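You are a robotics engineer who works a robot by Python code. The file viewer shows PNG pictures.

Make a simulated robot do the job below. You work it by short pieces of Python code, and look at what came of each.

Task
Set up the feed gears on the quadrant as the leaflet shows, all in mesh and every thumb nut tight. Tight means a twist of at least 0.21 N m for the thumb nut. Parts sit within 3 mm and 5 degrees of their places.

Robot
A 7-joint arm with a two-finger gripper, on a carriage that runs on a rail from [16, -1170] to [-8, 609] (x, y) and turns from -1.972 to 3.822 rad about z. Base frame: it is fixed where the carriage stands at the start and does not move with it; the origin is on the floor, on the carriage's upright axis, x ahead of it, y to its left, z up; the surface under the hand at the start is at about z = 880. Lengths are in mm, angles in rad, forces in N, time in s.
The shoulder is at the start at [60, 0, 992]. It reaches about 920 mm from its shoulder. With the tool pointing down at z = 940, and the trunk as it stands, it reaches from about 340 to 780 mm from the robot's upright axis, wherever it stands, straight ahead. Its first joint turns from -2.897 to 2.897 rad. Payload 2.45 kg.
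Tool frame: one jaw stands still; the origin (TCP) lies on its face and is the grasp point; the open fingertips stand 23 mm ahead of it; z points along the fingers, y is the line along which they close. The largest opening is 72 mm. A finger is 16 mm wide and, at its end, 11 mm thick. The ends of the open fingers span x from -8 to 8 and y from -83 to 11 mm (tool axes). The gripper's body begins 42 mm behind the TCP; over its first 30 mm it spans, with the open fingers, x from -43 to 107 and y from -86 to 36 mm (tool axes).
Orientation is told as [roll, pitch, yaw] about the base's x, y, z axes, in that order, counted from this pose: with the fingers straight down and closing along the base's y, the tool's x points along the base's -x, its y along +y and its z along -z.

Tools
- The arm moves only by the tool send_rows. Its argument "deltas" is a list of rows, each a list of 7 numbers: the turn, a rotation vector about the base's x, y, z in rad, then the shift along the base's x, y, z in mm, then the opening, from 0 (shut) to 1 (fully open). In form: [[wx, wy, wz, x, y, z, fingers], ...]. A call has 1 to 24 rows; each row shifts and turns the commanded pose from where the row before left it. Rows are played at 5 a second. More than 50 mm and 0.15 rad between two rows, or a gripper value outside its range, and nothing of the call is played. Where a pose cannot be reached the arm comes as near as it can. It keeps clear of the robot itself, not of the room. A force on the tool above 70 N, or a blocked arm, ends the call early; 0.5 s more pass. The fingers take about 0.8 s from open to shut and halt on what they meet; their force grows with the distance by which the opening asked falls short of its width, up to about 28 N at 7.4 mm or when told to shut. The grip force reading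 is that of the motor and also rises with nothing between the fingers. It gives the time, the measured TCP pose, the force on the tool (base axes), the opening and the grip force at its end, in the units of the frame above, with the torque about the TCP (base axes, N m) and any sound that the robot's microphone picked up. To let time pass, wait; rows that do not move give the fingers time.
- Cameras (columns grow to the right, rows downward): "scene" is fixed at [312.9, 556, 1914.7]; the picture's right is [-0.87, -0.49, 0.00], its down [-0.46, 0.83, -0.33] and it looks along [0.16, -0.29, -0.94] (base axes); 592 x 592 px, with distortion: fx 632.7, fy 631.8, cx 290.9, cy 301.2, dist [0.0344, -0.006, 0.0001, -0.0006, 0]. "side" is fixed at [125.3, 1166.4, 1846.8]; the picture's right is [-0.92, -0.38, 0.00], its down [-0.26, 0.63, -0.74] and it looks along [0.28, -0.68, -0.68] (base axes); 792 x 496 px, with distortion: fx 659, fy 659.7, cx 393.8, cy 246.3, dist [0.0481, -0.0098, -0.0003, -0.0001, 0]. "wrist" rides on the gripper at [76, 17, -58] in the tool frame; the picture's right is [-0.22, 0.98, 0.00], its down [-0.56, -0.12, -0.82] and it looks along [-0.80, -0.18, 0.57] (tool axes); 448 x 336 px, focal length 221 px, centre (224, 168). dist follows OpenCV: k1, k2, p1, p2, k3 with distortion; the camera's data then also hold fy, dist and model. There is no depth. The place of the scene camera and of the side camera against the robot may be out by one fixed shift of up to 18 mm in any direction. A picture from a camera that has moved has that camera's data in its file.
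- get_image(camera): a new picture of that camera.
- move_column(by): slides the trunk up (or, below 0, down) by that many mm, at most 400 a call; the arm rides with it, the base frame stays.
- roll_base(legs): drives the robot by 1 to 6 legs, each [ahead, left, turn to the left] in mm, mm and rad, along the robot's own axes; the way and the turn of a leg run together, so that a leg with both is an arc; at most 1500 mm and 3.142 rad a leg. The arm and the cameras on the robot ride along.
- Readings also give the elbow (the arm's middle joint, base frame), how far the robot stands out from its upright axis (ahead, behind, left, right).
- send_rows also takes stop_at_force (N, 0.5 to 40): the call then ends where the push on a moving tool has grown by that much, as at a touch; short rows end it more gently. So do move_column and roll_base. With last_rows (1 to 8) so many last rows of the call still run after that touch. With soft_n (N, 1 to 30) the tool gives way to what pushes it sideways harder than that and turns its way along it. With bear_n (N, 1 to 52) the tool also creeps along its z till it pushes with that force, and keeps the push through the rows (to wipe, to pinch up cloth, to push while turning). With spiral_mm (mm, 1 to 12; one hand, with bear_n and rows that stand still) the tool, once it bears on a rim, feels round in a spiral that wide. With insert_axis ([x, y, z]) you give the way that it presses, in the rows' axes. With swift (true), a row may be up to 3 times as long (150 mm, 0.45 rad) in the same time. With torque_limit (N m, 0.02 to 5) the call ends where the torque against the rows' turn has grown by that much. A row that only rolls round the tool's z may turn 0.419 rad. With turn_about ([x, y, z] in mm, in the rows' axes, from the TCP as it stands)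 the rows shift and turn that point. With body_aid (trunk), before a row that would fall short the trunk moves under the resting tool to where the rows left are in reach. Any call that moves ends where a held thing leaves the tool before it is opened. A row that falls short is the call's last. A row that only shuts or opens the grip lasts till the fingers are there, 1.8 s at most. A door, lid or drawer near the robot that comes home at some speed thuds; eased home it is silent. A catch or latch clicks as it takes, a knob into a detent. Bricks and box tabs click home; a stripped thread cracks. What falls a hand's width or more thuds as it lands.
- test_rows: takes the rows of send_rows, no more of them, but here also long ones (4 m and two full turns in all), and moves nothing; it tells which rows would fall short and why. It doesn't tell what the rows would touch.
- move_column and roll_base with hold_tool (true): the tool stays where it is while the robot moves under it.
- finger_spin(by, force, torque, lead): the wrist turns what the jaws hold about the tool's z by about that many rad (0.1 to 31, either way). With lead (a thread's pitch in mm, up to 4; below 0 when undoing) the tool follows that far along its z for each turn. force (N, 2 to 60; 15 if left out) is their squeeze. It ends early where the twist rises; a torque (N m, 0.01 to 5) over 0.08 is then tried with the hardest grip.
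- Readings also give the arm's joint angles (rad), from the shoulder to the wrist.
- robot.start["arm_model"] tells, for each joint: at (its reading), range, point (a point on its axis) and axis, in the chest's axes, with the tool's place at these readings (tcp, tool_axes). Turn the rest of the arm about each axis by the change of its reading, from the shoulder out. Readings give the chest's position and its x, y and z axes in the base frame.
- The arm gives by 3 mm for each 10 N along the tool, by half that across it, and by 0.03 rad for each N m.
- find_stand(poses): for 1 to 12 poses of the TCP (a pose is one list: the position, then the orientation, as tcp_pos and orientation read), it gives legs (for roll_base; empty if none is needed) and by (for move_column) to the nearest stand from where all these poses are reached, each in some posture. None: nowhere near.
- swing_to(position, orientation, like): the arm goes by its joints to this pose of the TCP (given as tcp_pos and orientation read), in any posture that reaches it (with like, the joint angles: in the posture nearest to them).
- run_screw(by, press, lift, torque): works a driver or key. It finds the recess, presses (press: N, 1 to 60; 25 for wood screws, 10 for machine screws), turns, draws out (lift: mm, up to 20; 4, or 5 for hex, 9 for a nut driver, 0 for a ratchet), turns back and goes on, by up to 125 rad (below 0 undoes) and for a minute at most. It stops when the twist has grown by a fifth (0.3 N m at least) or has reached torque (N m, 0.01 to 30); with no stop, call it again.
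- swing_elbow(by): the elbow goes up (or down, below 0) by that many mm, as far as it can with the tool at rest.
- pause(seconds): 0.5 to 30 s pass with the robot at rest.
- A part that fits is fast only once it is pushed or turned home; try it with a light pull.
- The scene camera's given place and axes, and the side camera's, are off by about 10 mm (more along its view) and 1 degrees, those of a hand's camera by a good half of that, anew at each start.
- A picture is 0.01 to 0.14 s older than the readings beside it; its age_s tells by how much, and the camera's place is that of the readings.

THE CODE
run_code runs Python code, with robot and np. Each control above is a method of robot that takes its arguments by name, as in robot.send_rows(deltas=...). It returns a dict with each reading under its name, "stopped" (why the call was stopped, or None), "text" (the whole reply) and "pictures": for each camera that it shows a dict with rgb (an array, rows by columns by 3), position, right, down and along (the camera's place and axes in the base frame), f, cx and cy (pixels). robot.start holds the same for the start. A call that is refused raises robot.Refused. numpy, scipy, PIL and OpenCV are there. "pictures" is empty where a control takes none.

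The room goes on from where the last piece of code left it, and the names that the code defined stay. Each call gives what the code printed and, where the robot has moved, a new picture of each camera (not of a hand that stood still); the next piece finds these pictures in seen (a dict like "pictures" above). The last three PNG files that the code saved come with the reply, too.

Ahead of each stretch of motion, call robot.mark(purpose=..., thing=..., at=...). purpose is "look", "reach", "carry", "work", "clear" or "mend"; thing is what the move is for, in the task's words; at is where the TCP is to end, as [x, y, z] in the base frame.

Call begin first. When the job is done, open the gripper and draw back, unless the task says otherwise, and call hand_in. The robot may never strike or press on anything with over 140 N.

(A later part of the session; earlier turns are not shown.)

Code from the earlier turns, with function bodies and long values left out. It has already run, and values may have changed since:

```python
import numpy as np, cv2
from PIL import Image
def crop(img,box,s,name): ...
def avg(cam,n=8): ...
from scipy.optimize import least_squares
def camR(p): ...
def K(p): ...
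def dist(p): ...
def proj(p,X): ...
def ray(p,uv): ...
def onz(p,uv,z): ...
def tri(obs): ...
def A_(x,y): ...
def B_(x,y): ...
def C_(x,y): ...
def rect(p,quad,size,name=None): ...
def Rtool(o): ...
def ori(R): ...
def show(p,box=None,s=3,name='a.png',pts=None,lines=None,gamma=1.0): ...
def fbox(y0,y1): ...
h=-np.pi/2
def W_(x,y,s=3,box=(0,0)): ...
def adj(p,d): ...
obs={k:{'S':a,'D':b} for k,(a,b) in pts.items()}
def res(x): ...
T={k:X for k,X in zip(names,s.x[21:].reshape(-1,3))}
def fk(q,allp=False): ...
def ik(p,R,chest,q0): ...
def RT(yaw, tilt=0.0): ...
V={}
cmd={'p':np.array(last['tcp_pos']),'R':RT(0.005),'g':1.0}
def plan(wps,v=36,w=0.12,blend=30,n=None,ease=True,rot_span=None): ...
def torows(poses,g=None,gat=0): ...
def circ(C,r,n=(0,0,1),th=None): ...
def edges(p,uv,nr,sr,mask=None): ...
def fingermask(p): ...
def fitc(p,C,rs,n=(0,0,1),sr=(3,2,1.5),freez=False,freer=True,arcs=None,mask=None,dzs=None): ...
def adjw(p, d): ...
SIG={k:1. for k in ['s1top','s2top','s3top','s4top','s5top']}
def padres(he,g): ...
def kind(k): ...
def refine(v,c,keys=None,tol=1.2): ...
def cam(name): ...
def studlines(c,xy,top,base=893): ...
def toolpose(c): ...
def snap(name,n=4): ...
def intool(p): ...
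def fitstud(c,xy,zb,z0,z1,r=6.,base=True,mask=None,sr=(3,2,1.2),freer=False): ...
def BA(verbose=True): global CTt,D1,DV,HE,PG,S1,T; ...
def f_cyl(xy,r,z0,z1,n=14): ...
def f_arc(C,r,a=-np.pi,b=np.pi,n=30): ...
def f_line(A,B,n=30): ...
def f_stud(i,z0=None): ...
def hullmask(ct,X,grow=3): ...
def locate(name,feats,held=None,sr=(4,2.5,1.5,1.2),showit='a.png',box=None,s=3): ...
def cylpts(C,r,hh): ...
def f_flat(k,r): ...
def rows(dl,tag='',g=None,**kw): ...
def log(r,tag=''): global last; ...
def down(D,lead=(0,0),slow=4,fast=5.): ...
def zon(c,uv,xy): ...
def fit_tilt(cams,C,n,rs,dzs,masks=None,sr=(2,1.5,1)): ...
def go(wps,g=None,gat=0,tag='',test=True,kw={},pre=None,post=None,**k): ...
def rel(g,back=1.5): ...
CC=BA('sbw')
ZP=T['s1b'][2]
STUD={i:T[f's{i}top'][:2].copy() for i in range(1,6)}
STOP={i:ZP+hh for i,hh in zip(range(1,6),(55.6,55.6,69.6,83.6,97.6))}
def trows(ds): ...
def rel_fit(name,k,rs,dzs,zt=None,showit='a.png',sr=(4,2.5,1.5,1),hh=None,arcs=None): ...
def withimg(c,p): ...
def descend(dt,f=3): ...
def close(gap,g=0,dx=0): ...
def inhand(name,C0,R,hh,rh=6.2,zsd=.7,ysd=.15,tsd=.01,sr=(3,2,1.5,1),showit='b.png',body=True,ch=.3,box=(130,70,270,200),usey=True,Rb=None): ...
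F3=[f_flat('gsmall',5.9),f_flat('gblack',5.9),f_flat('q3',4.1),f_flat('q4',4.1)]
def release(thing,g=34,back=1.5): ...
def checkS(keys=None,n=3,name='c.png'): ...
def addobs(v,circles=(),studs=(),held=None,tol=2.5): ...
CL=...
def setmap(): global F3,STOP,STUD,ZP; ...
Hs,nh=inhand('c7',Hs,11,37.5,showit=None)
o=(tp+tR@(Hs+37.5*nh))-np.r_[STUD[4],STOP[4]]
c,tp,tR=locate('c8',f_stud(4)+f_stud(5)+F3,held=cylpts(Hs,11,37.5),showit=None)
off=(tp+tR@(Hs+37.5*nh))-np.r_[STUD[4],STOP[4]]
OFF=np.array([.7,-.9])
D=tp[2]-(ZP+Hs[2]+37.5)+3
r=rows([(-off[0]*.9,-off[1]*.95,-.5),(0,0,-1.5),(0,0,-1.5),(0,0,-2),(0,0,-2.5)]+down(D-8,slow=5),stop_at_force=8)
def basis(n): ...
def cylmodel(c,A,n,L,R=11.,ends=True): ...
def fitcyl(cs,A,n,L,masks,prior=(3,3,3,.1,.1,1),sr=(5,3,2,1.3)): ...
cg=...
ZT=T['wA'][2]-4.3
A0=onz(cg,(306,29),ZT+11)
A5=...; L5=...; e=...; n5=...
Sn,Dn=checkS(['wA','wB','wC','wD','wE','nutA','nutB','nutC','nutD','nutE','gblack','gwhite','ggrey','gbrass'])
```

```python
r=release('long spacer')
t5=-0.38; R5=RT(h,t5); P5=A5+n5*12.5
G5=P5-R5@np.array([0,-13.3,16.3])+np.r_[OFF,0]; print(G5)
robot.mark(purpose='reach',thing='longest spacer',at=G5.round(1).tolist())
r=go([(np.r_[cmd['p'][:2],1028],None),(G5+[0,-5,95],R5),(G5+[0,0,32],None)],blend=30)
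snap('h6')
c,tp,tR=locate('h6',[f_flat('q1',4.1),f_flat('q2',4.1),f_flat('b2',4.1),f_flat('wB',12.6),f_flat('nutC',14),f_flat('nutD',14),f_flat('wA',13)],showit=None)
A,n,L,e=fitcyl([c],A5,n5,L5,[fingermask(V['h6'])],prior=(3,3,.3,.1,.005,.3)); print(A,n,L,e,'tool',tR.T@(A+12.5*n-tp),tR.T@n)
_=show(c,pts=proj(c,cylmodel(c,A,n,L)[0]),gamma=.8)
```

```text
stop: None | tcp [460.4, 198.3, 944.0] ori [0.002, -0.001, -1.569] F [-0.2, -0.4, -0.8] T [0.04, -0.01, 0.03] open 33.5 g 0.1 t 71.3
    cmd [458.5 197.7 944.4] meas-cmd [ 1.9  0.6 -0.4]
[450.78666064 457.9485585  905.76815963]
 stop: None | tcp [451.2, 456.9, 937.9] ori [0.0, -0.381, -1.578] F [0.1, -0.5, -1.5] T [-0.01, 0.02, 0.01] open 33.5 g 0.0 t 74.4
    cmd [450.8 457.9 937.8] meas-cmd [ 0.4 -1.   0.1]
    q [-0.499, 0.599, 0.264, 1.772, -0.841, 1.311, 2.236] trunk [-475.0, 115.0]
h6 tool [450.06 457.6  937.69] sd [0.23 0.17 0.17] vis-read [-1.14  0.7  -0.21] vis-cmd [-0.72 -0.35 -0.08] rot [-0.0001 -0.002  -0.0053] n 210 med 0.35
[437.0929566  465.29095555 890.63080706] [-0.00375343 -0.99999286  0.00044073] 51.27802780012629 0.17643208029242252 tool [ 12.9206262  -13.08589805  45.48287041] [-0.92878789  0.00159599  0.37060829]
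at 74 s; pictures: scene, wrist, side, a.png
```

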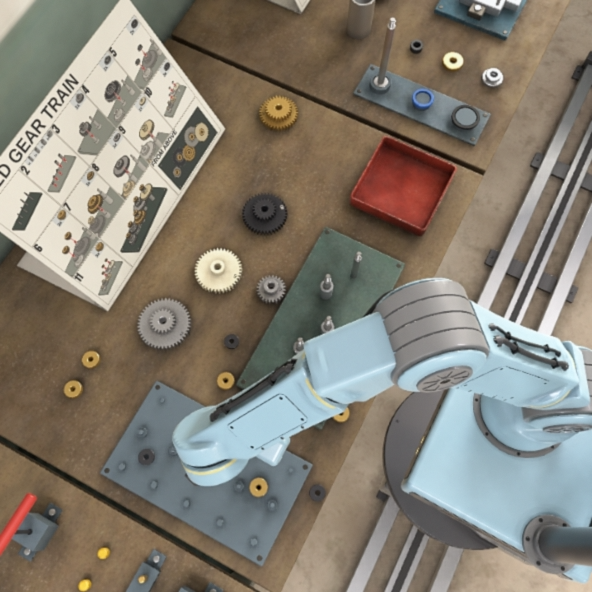

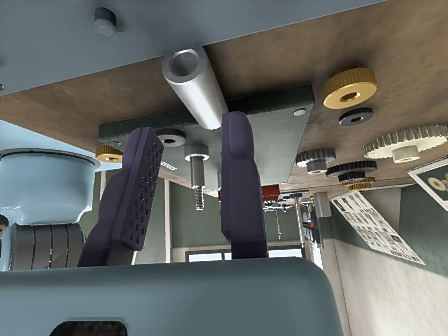

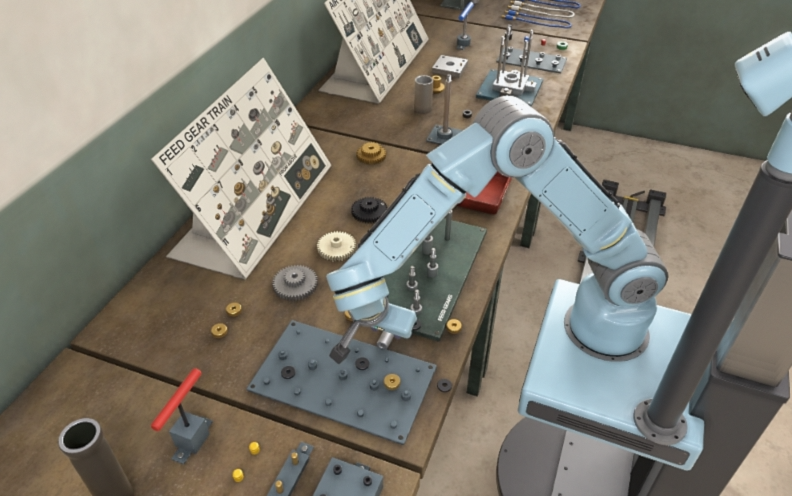

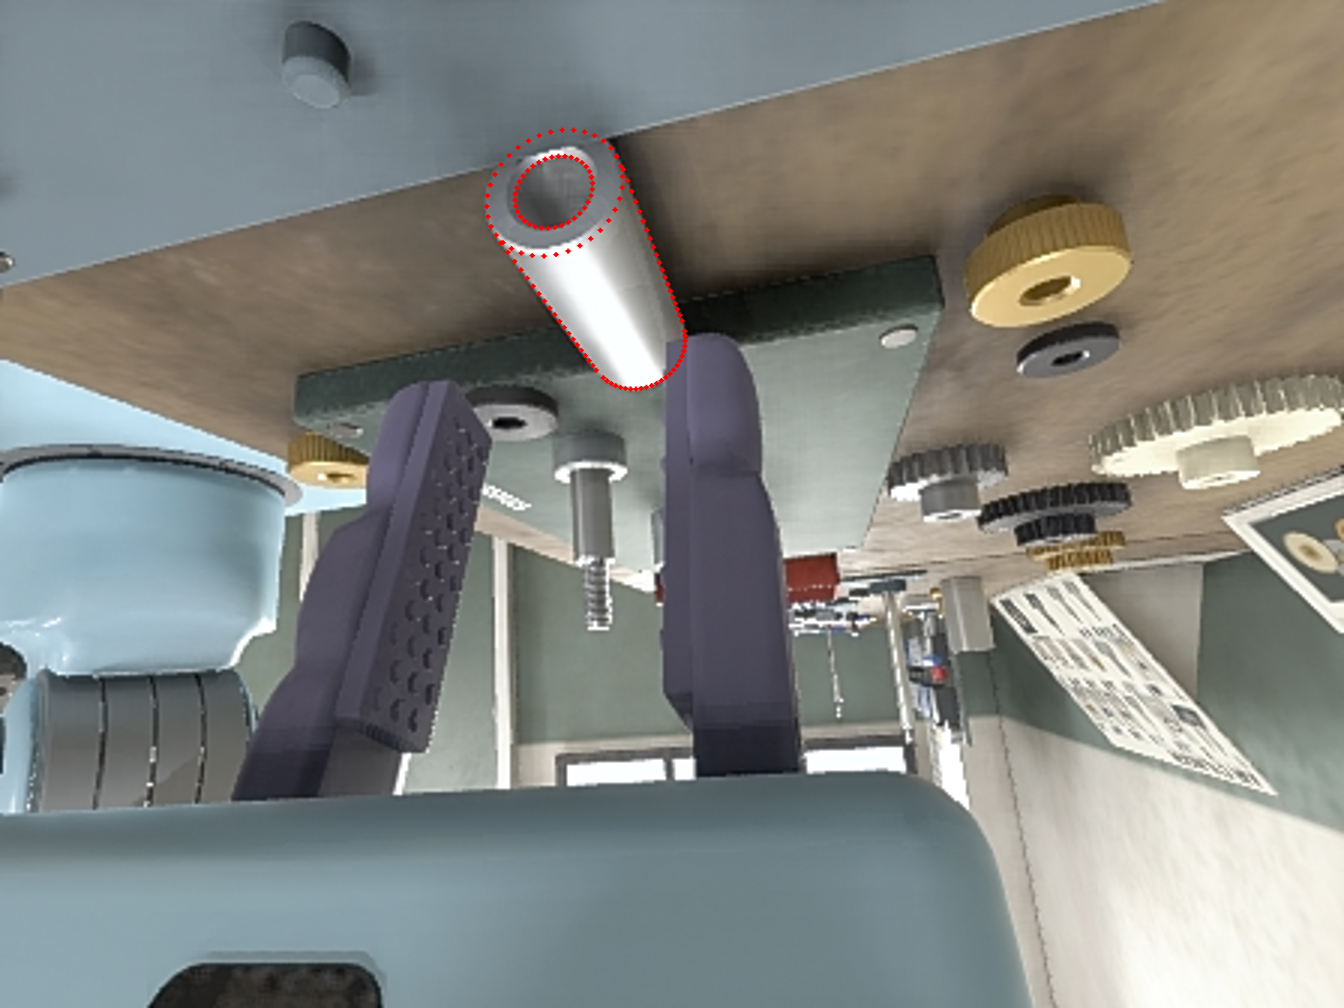

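```python
r=rows([(0,0.3,-5)]+[(0,0,-5)]*4+[(0,0,-3.5),(0,0,-2),(0,0,-1)],stop_at_force=3); assert not r['stopped']
r=close(1.9); assert 19<r['opening']<22.5
ct=intool(snap('g5'))
a5=np.array([np.cos(t5),0,np.sin(t5)])
At,nt,L,e=fitcyl([ct],np.array([0,-r['opening']/2-.15,16.5])+12.5*a5,-a5,51.4,[fingermask(ct)],prior=(2,.15,2,.004,.02,.2)); print(At,nt,L,e,-a5)
_=show(ct,box=(130,60,290,220),s=6,pts=proj(ct,cylmodel(ct,At,nt,L)[0]),gamma=.7)
def upright(At,nt,yaw=h):
    t=np.arctan2(-nt[0],nt[2]); return RT(yaw,t),t
Rp,tpl=upright(At,nt); print(tpl,Rp@nt)
Bt=At+51.4*nt
tgt=np.r_[STUD[5]+OFF,STOP[5]+12]-Rp@Bt; print(tgt)
go([(cmd['p']+[0,0,110],None),(np.r_[440,330,1075],RT(h,.3)),(tgt+[0,8,25],Rp),(tgt,None)],blend=40,w=.13,test='only')
```

```text
stop: None | tcp [451.6, 457.5, 906.8] ori [-0.002, -0.381, -1.578] F [-0.5, 0.5, 0.6] T [-0.02, -0.01, 0.01] open 33.5 g 0.1 t 76.3
    cmd [450.8 458.2 906.3] meas-cmd [ 0.8 -0.7  0.5]
 stop: None | tcp [448.4, 456.9, 907.0] ori [-0.002, -0.381, -1.578] F [-0.4, -0.2, -0.3] T [-0.03, 0.0, 0.03] open 20.6 g 27.8 t 77.0
    ['mean force: [-0.23, -0.76, -0.31]']
    cmd [448.9 458.2 906.3] meas-cmd [-0.5 -1.3  0.7]
[ 12.5305661  -10.36481037  11.29497048] [-0.92813446 -0.00035468  0.37224495] 51.4005181796753 0.1467448203914905 [-0.92866464 -0.          0.37092047]
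1.189369673748546 [-0.00035468 -0.         -0.99999994]
[ 429.46868883  128.77474868 1047.16966755]
18 every row is in reach
at 77 s; pictures: scene, wrist, side, a.png
```

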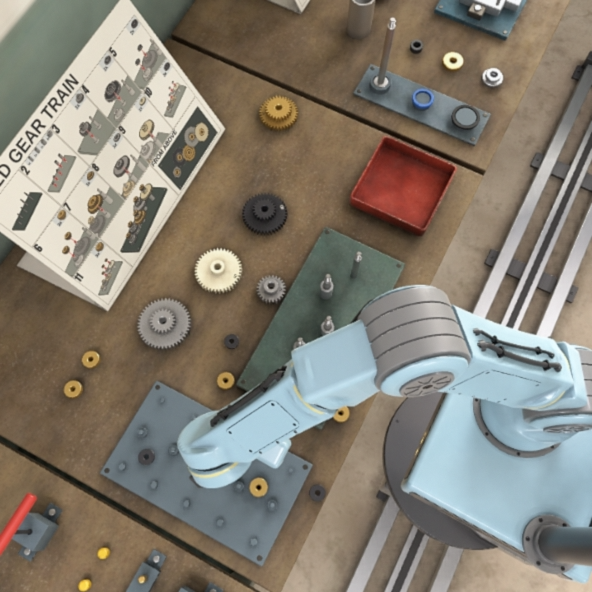

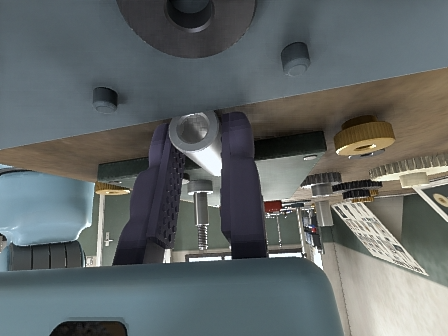

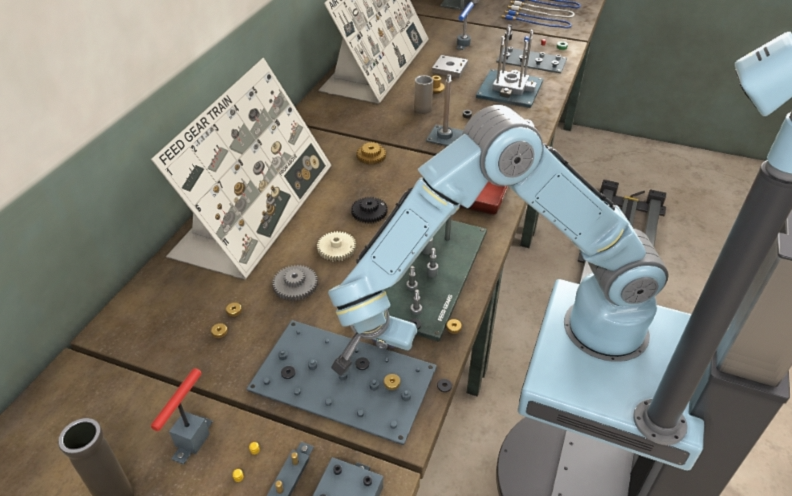

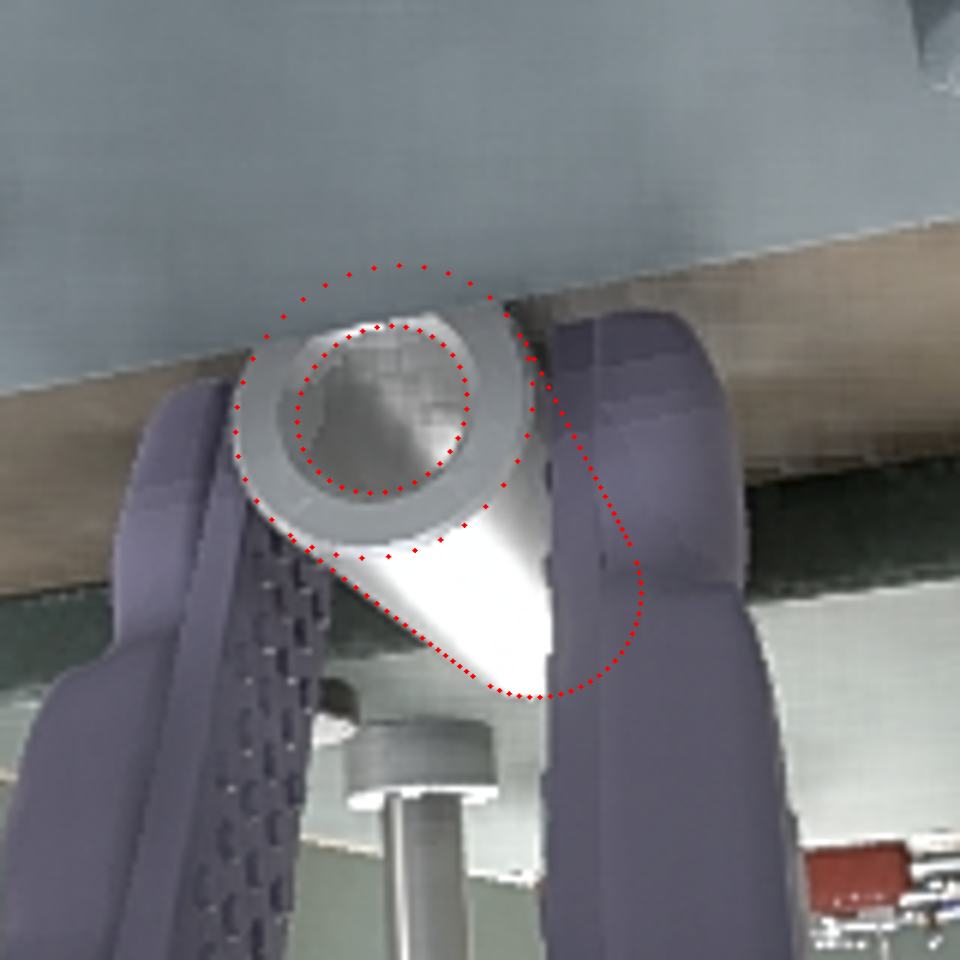

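```python
robot.mark(purpose='carry',thing='longest spacer',at=[tgt[0],tgt[1],tgt[2]-110])
r=go([(cmd['p']+[0,0,110],None),(np.r_[440,330,1075],RT(h,.3)),(tgt+[0,8,25],Rp),(tgt,None)],blend=40,w=.11,v=32,post=1)
ct=intool(snap('c9'))
At,nt,L,e=fitcyl([ct],At,nt,51.4,[fingermask(ct)],prior=(1,.15,1,.004,.02,.2)); print(At,nt,L,e)
def heldcyl(At,nt,L): return np.r_[circ(At,11,nt),circ(At+L*nt,11,nt)]
c=cam('c9'); _=show(c,gamma=.8,pts=proj(ct,cylmodel(ct,At,nt,L)[0]),lines=[proj(c,circ([*STUD[5],z],rr)) for z,rr in((ZP,6),(STOP[5]-19.3,6),(STOP[5],4))]+[proj(c,circ(T[k],4)) for k in('q3','q4')])
```

```text
stop: None | tcp [431.2, 130.2, 1046.9] ori [-0.006, 1.187, -1.579] F [-0.7, 0.1, 0.2] T [0.0, -0.01, 0.03] open 20.6 g 27.7 t 81.7
    cmd [ 429.5  128.8 1047.2] meas-cmd [ 1.7  1.4 -0.3]
    q [0.801, 0.456, 0.291, 2.018, 0.276, 1.815, 0.073] trunk [-475.0, 115.0]
[ 12.56923822 -10.32642009  11.1995481 ] [-0.92489181 -0.00090809  0.38022928] 51.398153741462494 0.15955489079844254
at 82 s; pictures: scene, wrist, side, a.png
```

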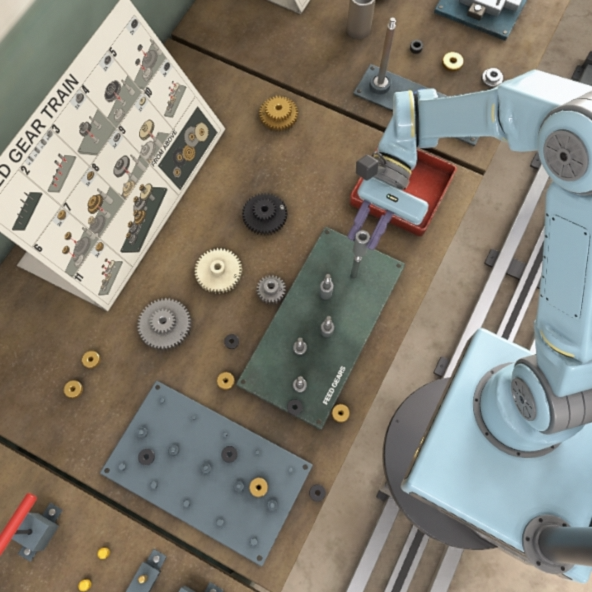

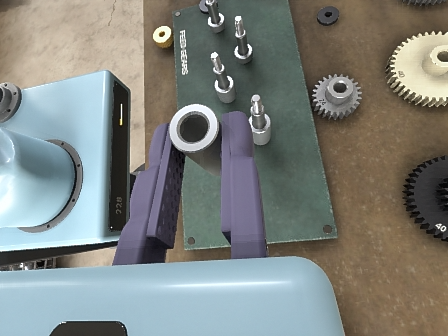

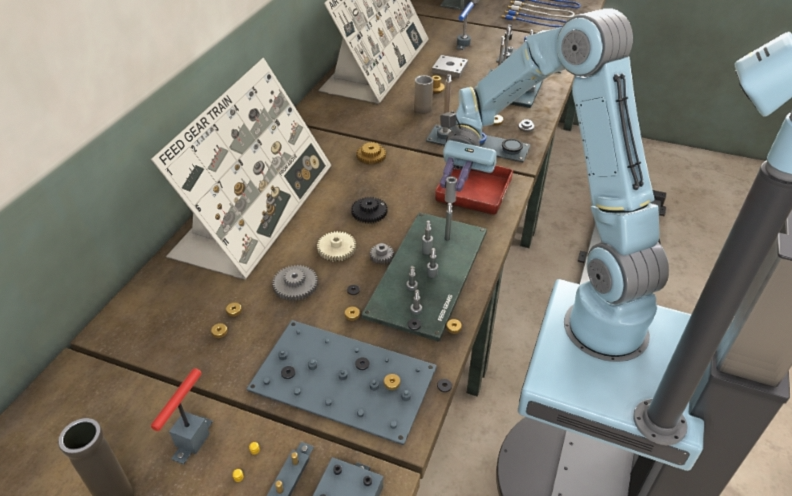

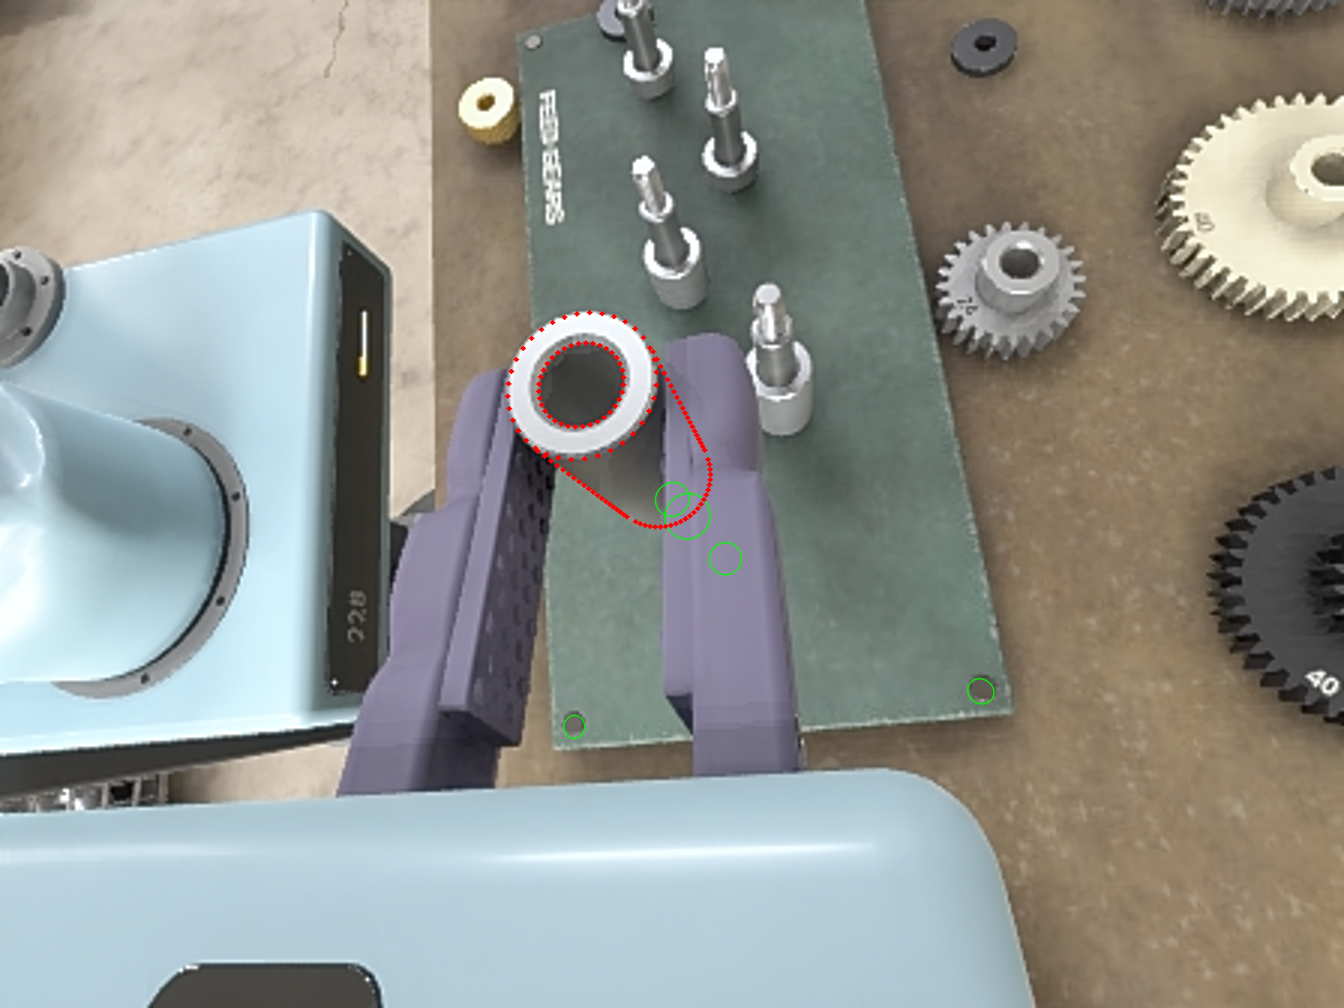

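```python
HC=heldcyl(At,nt,51.4)
c,tp,tR=locate('c9',[f_flat('q2',4),f_flat('q3',4),f_flat('q4',4),f_flat('gsmall',5.9),f_flat('wA',13),f_flat('wA',4.2),f_flat('nutD',14)],held=HC,showit=None)
addobs('c9',CL+[('gwhite',[5.9])],held=HC)
ims=[]
for i in (2,3,4):
    C,rr,e,E=fitc(c,np.r_[STUD[i],STOP[i]],[3.],sr=(1.5,1.2)); print(i,C,rr,e)
    u=proj(c,C)[0].round(); ims.append(show(c,box=(u[0]-15,u[1]-12,u[0]+15,u[1]+28),s=12,pts=np.r_[E,proj(c,np.r_[STUD[i],STOP[i]])],name=None))
    obs[f's{i}top']['c9']=proj(c,C)[0]; SIG[(f's{i}top','c9')]=.35
Image.fromarray(np.hstack(ims)).save('a.png')
c8=CC['c8']; _=show(c8,box=(170,150,215,205),s=14,pts=proj(c8,np.r_[STUD[5],STOP[5]]),name='b.png')
CC.update(BA('s')); setmap()
tp,tR=toolpose(CC['c9']); ct=intool(V['c9'])
At,nt,L,e=fitcyl([ct],At,nt,51.4,[fingermask(ct)],prior=(1,.15,1,.004,.02,.2)); print(At,nt,L,e)
print('bottom off',tp+tR@(At+51.4*nt)-np.r_[STUD[5],STOP[5]],'axis',tR@nt)
```

```text
c9 tool [ 428.72  130.02 1047.26] sd [0.29 0.28 0.25] vis-read [-2.48 -0.18  0.36] vis-cmd [-0.75  1.24  0.09] rot [-0.0032  0.002  -0.0033] n 280 med 0.32
c9 gsmall [0.1 0.6] [6.4] 0.19 True
c9 q2 [-0.4 -0.1] [3.4] 0.05 False
c9 q3 [-0.  -0.2] [4.2] 0.15 True
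c9 q4 [ 0.4 -0.2] [4.2] 0.2 True
c9 nutD [-0.3 -0.1] [13.9  4.6] 0.09 True
c9 wA [0.3 0.1] [12.8  4.1] 0.18 True
c9 gwhite [ 1.4 -0.9] [6.2] 0.1 False
2 [438.40484523 308.20016676 949.19522569] [3.30595062] 0.15601484441290175
3 [412.79807803 258.34933527 963.19522569] [3.24805307] 0.16091809040658173
4 [445.70651629 198.61235119 977.19522569] [3.04576468] 0.14034987517870526
cost 64.06201916127785 n 499 HE [-1.7471 -1.4186  3.309   0.0044  0.0035 -0.0016] sd [0.1985 0.4384 0.5862 0.0011 0.0013 0.0011] pad [  7.35 -32.11   0.9   22.44] cam in tool [ 73.77  16.35 -55.99]
c1 [ 0.0897 -0.7601 -0.5266  0.0017  0.0005  0.0007] vis-read [-1.38  0.55  0.57] [ 0.0003 -0.0007 -0.0008] vis-cmd [-1.98  1.95  1.97]
c2 [ 0.047   0.4013  0.7606 -0.0002  0.0004  0.0005] vis-read [-1.57  2.02 -0.11] [ 0.0001  0.0004 -0.0019] vis-cmd [-2.17  0.52  1.39]
c3 [ 0.3507 -0.0725  0.8612  0.0005  0.0002  0.0003] vis-read [-0.97  0.86 -1.51] [-0.0015 -0.0013 -0.0013] vis-cmd [ 0.48 -0.3  -1.55]
c5 [ 0.333  -0.7155  0.3079 -0.0005 -0.0002 -0.0002] vis-read [-1.74  0.68 -1.12] [-0.001  -0.0003 -0.0028] vis-cmd [-1.25  0.94  0.13]
c6 [ 0.4942 -0.6252 -0.6967  0.0002 -0.0004  0.0008] vis-read [-1.81  1.45 -1.08] [-0.0007 -0.0018 -0.0026] vis-cmd [-0.72  1.41 -2.03]
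c7 [ 0.2043  0.6341 -0.042   0.0002 -0.0006 -0.0018] vis-read [-1.48 -0.11 -0.64] [ 0.0006 -0.0029 -0.0032] vis-cmd [ 0.4  -1.21 -0.91]
c9 [-0.3773 -0.7163 -1.0617 -0.0004 -0.0003  0.0004] vis-read [-2.53  0.2   0.29] [-0.0004 -0.0003 -0.0013] vis-cmd [-0.8   1.62  0.02]
h1 [-0.1184 -0.1746 -0.432   0.     -0.0002 -0.0013] vis-read [-0.47 -0.11 -0.16] [-0.0007 -0.0003 -0.0016] vis-cmd [-0.47  0.19  1.74]
h2 [-0.2019 -0.9292  0.724  -0.0003  0.0003  0.0002] vis-read [-1.17  0.53 -0.39] [-0.001  -0.0005 -0.0021] vis-cmd [-1.17 -0.47 -0.49]
h3 [-0.5695  1.6483 -0.2613 -0.0003 -0.0003  0.0001] vis-read [-0.04 -0.34 -0.17] [ 0.0015 -0.0017 -0.001 ] vis-cmd [-1.71  0.26  0.34]
roll [-1.28    1.4303  0.3311 -0.0003  0.0001  0.0006] vis-read [-1.25  1.93  0.79] [-0.0007 -0.0001 -0.0003] vis-cmd 
start [ 0.5633  0.7623 -0.0662 -0.0003 -0.0003 -0.0003] vis-read [ 0.59  0.52 -0.78] [0.     0.0006 0.0009] vis-cmd 
sp1 [393.2 423.9 889. ] {'S': 0.1, 'D': 0.1, 'h1': 0.0, 'h2': 0.0}
sp2 [322.1 579.6 893.8] {'S': 0.0, 'D': 0.1, 'h3': 0.0}
s1top [407.6 363.4 949.7] {'S': 0.6, 'D': 0.5, 'c1': 0.1}
s2top [438.6 307.9 949.7] {'S': 0.3, 'D': 0.3, 'roll': 0.6, 'h1': 0.3, 'c1': 0.1, 'c9': 0.1}
s3top [413.  257.9 964. ] {'S': 0.5, 'D': 0.6, 'roll': 0.6, 'c9': 0.0}
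s4top [445.8 198.6 977.4] {'S': 0.6, 'D': 0.3, 'roll': 0.6, 'h1': 0.7, 'c1': 0.3, 'c5': 0.2, 'c9': 0.1}
s5top [418.5 145.  991.1] {'S': 0.3, 'D': 0.3, 'roll': 0.4, 'c7': 0.1}
scr [ 587.6 -214.9  887. ] {'S': 0.1, 'start': 0.1, 'roll': 0.2}
s1b [407.6 363.4 894.1] {'c1': 0.2, 'c2': 0.1}
s2b [438.6 307.9 894.1] {'c1': 0.1, 'h1': 0.1, 'h2': 0.1, 'c2': 0.2, 'c3': 0.0}
s4b [445.8 198.6 894.1] {'c1': 0.0, 'h1': 0.1, 'roll': 0.5, 'c2': 0.2, 'c6': 0.1, 'c5': 0.1, 'c7': 0.2}
s5b [418.5 145.  894.1] {'roll': 0.1}
s3b [413.  257.9 894.1] {'c6': 0.1, 'c5': 0.0}
[ 12.62194225 -10.30102975  10.92702517] [-0.92428226 -0.00161361  0.38170631] 51.398554069195704 0.1522341895376808
bottom off [-0.19858569  0.66535654 11.73691296] axis [-0.00357273  0.00749366 -0.99996554]
at 82 s; pictures: a.png, b.png
```

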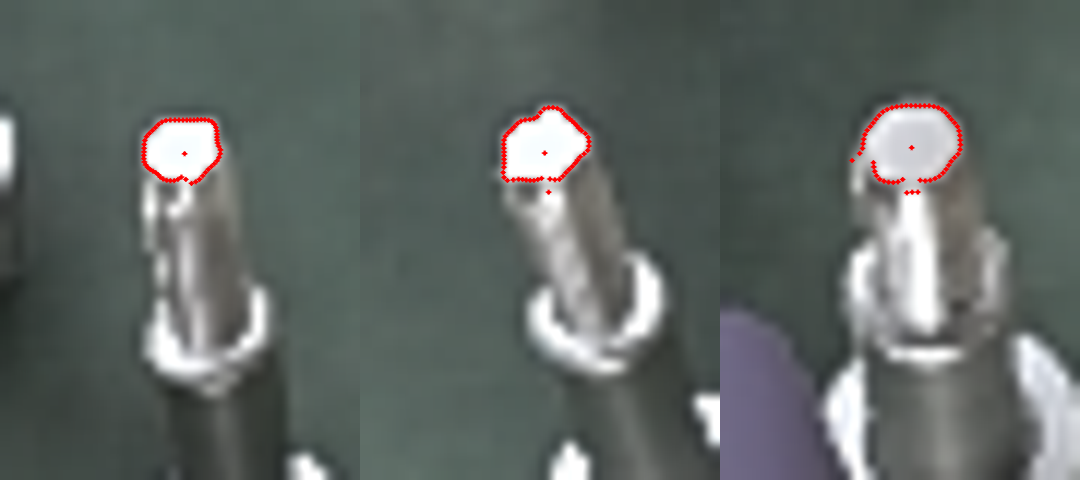

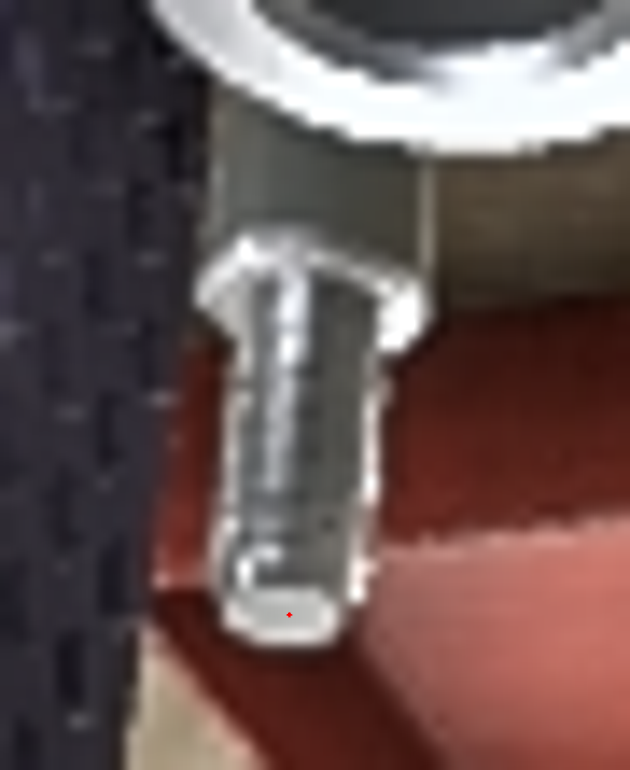

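```python
cb=CC['c5']; b=onz(cb,W_(850,563),880); print('tray foot',b,'rim z',zon(cb,W_(852,606),b[:2]))
ax=tR@nt; w=np.cross(ax,[0,0,-1.]); Bw=tR@(At+51.4*nt); o=tp+Bw-np.r_[STUD[5],STOP[5]]
sh=-o*[1,1,0]-np.cross(w,Bw)
r=rows([(*w,sh[0],sh[1],sh[2]-4)]+[(0,0,-5)]*4+[(0,0,-3)],stop_at_force=5)
snap('c10')
F5=[f_flat('q3',4.1),f_flat('q4',4.1),f_flat('gsmall',6.2),f_flat('wA',13),f_flat('wA',4.2),f_flat('nutD',14)]+[f_arc([*STUD[i],STOP[i]],3.1) for i in(3,4)]
c,tp,tR=locate('c10',F5,held=HC,showit='a.png')
ct=intool(V['c10']);At,nt,L,e=fitcyl([ct],At,nt,51.4,[fingermask(ct)],prior=(.5,.15,.5,.004,.02,.2))
o=tp+tR@(At+51.4*nt)-np.r_[STUD[5],STOP[5]]; print('bottom off',o,'axis',tR@nt)
```

```text
tray foot [463.19646414  14.25699525 880.        ] rim z 904.4912936004648
 stop: None | tcp [429.4, 126.4, 1020.8] ori [0.005, 1.179, -1.57] F [0.7, 0.3, -0.5] T [0.01, -0.01, -0.01] open 20.6 g 27.9 t 83.3
    cmd [ 429.5  128.4 1020.3] meas-cmd [-0.1 -2.   0.5]
c10 tool [ 428.58  128.1  1020.05] sd [0.2  0.18 0.16] vis-read [-0.82  1.7  -0.75] vis-cmd [-0.93 -0.34 -0.27] rot [-0.0018  0.0011 -0.0045] n 219 med 0.17
bottom off [ -0.06971504  -2.21925774 -15.5307478 ] axis [ 0.00072959 -0.00498428 -0.99998731]
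at 83 s; pictures: scene, wrist, side, a.png
```

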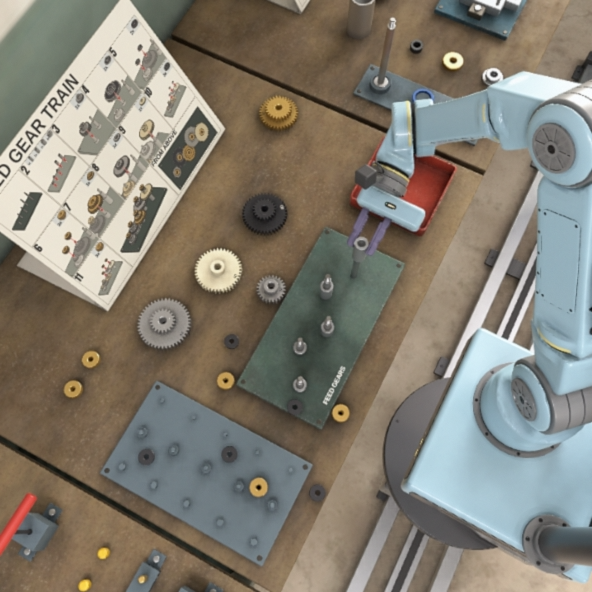

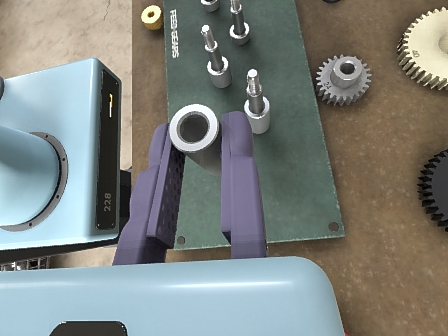

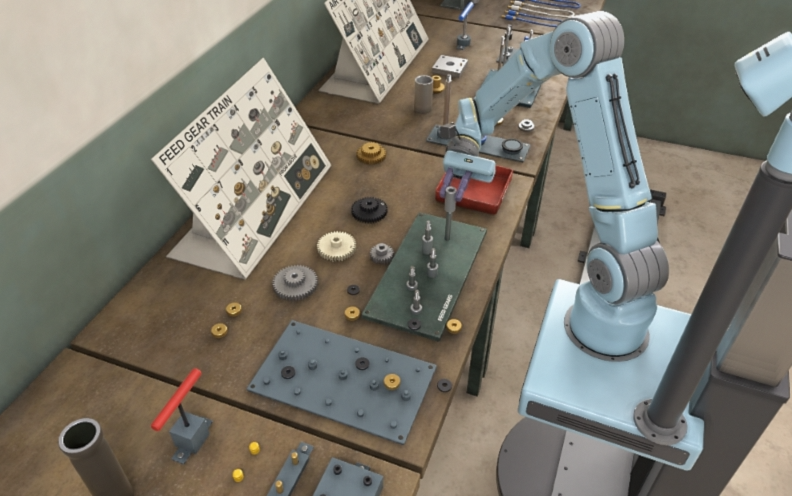

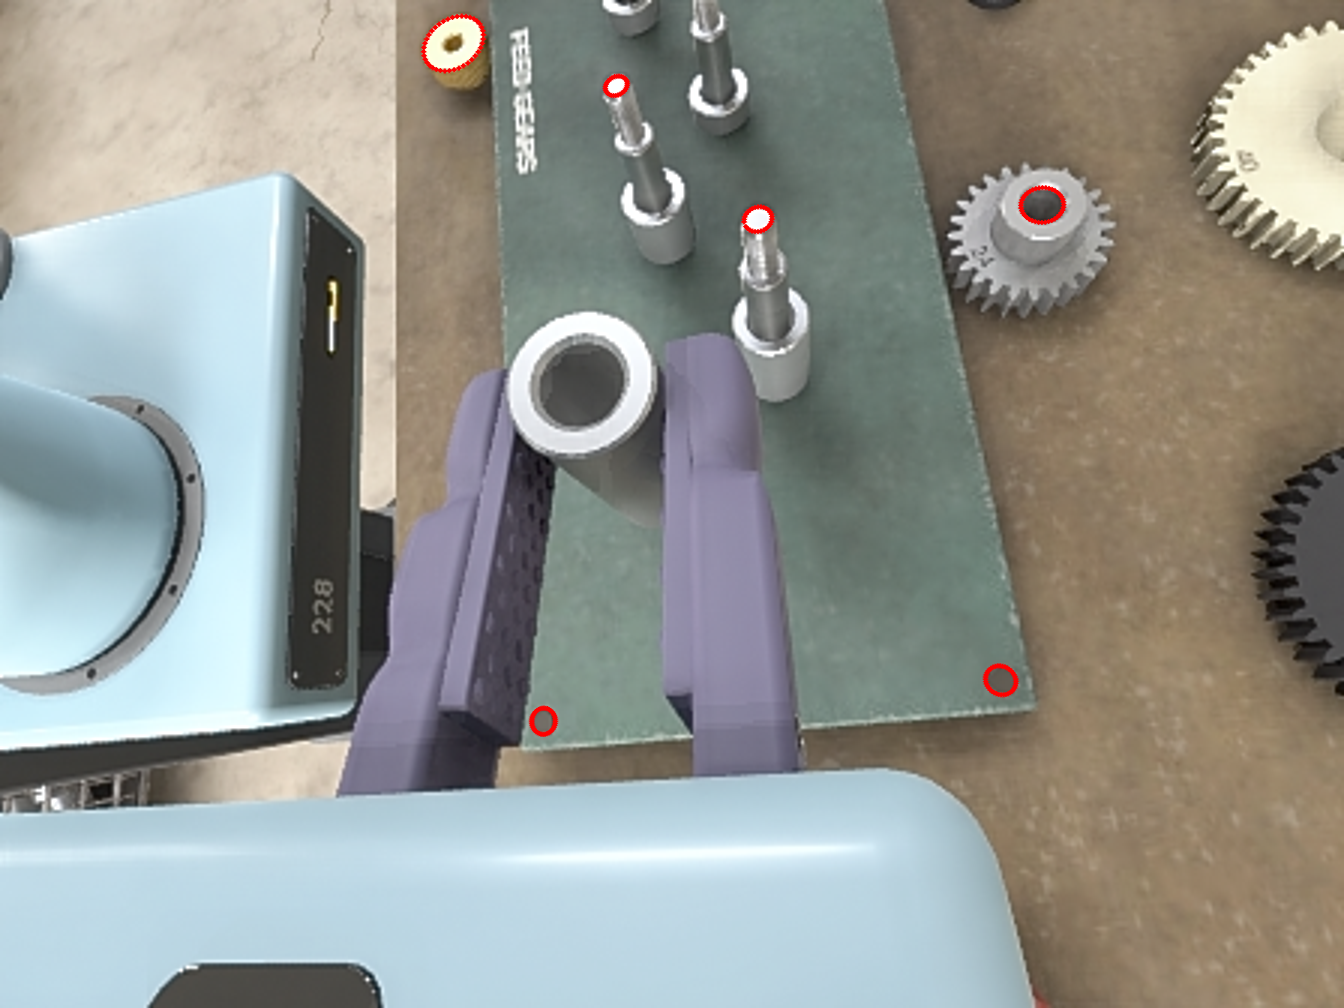

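```python
D=o[2]+STOP[5]-ZP+2.5
r=rows([(0,1.9,-.5),(0,0,-1.5),(0,0,-1.5),(0,0,-2),(0,0,-2.5)]+down(D-8,slow=4),stop_at_force=8)
snap('p5')
c,tp,tR=locate('p5',F5,held=HC,showit='a.png')
ct=intool(V['p5']);At,nt,L,e=fitcyl([ct],At,nt,51.4,[fingermask(ct)],prior=(.5,.15,.5,.004,.02,.2))
o=tp+tR@(At+51.4*nt)-np.r_[STUD[5],ZP]; print('bottom off',o,'axis',tR@nt)
```

```text
stop: stopped in row 6: the force on the tool changed by as much as was asked; the commanded pose now lies on the ro | tcp [429.9, 129.7, 1015.9] ori [0.005, 1.178, -1.57] F [1.7, -2.2, 2.1] T [-0.07, -0.04, -0.02] open 20.6 g 27.9 t 85.0
    cmd [ 429.5  130.3 1015.9] meas-cmd [ 0.4 -0.6  0. ]
p5 tool [ 428.9   131.18 1015.9 ] sd [0.19 0.18 0.16] vis-read [-1.    1.48  0.  ] vis-cmd [-0.61  0.85  0.  ] rot [-0.0047  0.0018 -0.0036] n 215 med 0.19
bottom off [ 0.20767743  0.7694397  77.90794728] axis [-0.00011134 -0.00712554 -0.99997461]
at 85 s; pictures: scene, wrist, side, a.png
```

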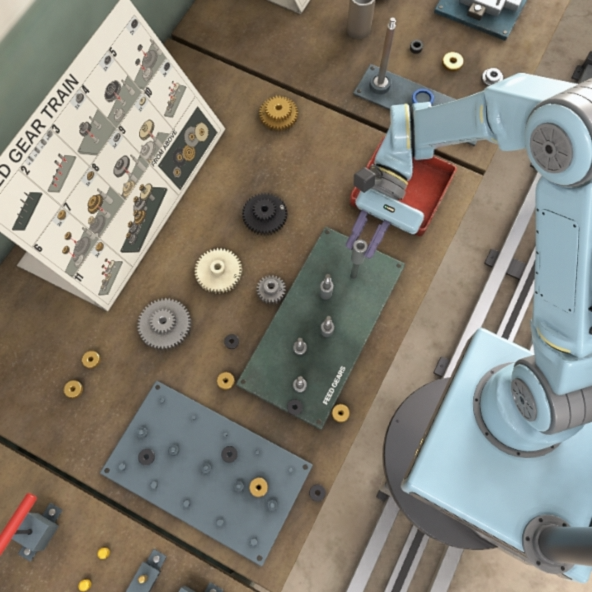

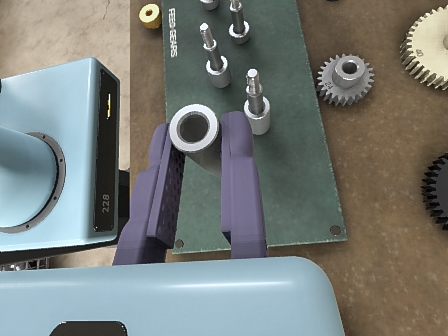

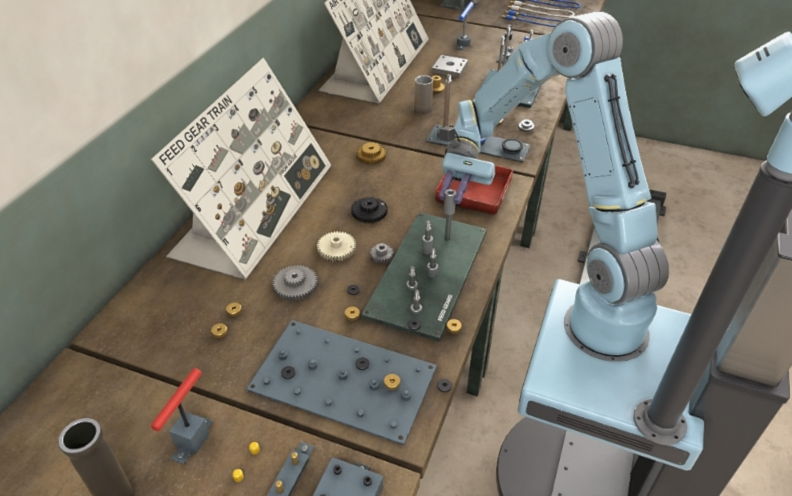

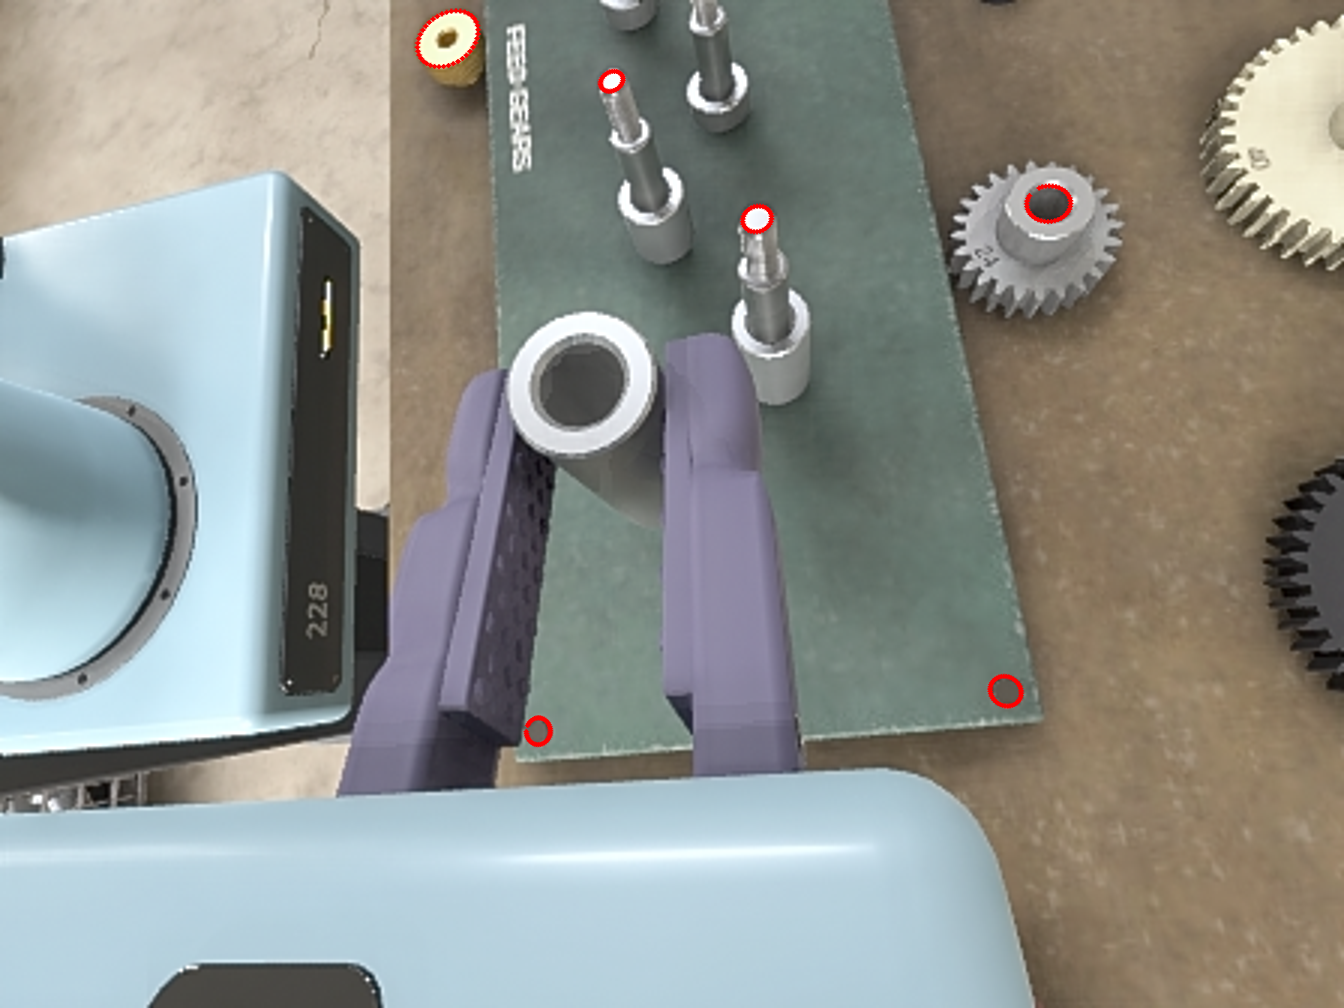

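```python
D=o[2]+2.5
r=rows([(.004,0,0,.4,-1.1,0),(0,0,-1),(0,0,-1.5),(0,0,-2.5)]+down(D-5,slow=4),stop_at_force=9)
snap('p5')
c,tp,tR=locate('p5',F5[:2]+[f_arc([*STUD[4],ZP+37.5],10.8)],held=HC,showit='a.png')
o=tp+tR@(At+51.4*nt)-np.r_[STUD[5],ZP]; print('bottom off',o,'axis',tR@nt)
```

```text
stop: stopped in row 23: the force on the tool changed by as much as was asked; the commanded pose now lies on the r | tcp [429.6, 129.8, 938.3] ori [0.004, 1.186, -1.564] F [-0.7, 0.2, 0.1] T [0.0, 0.0, -0.04] open 20.6 g 27.6 t 90.4
    cmd [429.9 129.2 938.3] meas-cmd [-0.3  0.6  0. ]
p5 tool [428.89 129.88 938.22] sd [0.18 0.19 0.24] vis-read [-0.71  0.08 -0.08] vis-cmd [-1.02  0.64 -0.08] rot [ 0.0024  0.0005 -0.0026] n 60 med 0.33
bottom off [ 0.24489356 -0.06131324  0.37329714] axis [ 0.00118835  0.00396328 -0.99999144]
at 90 s; pictures: scene, wrist, side, a.png
```

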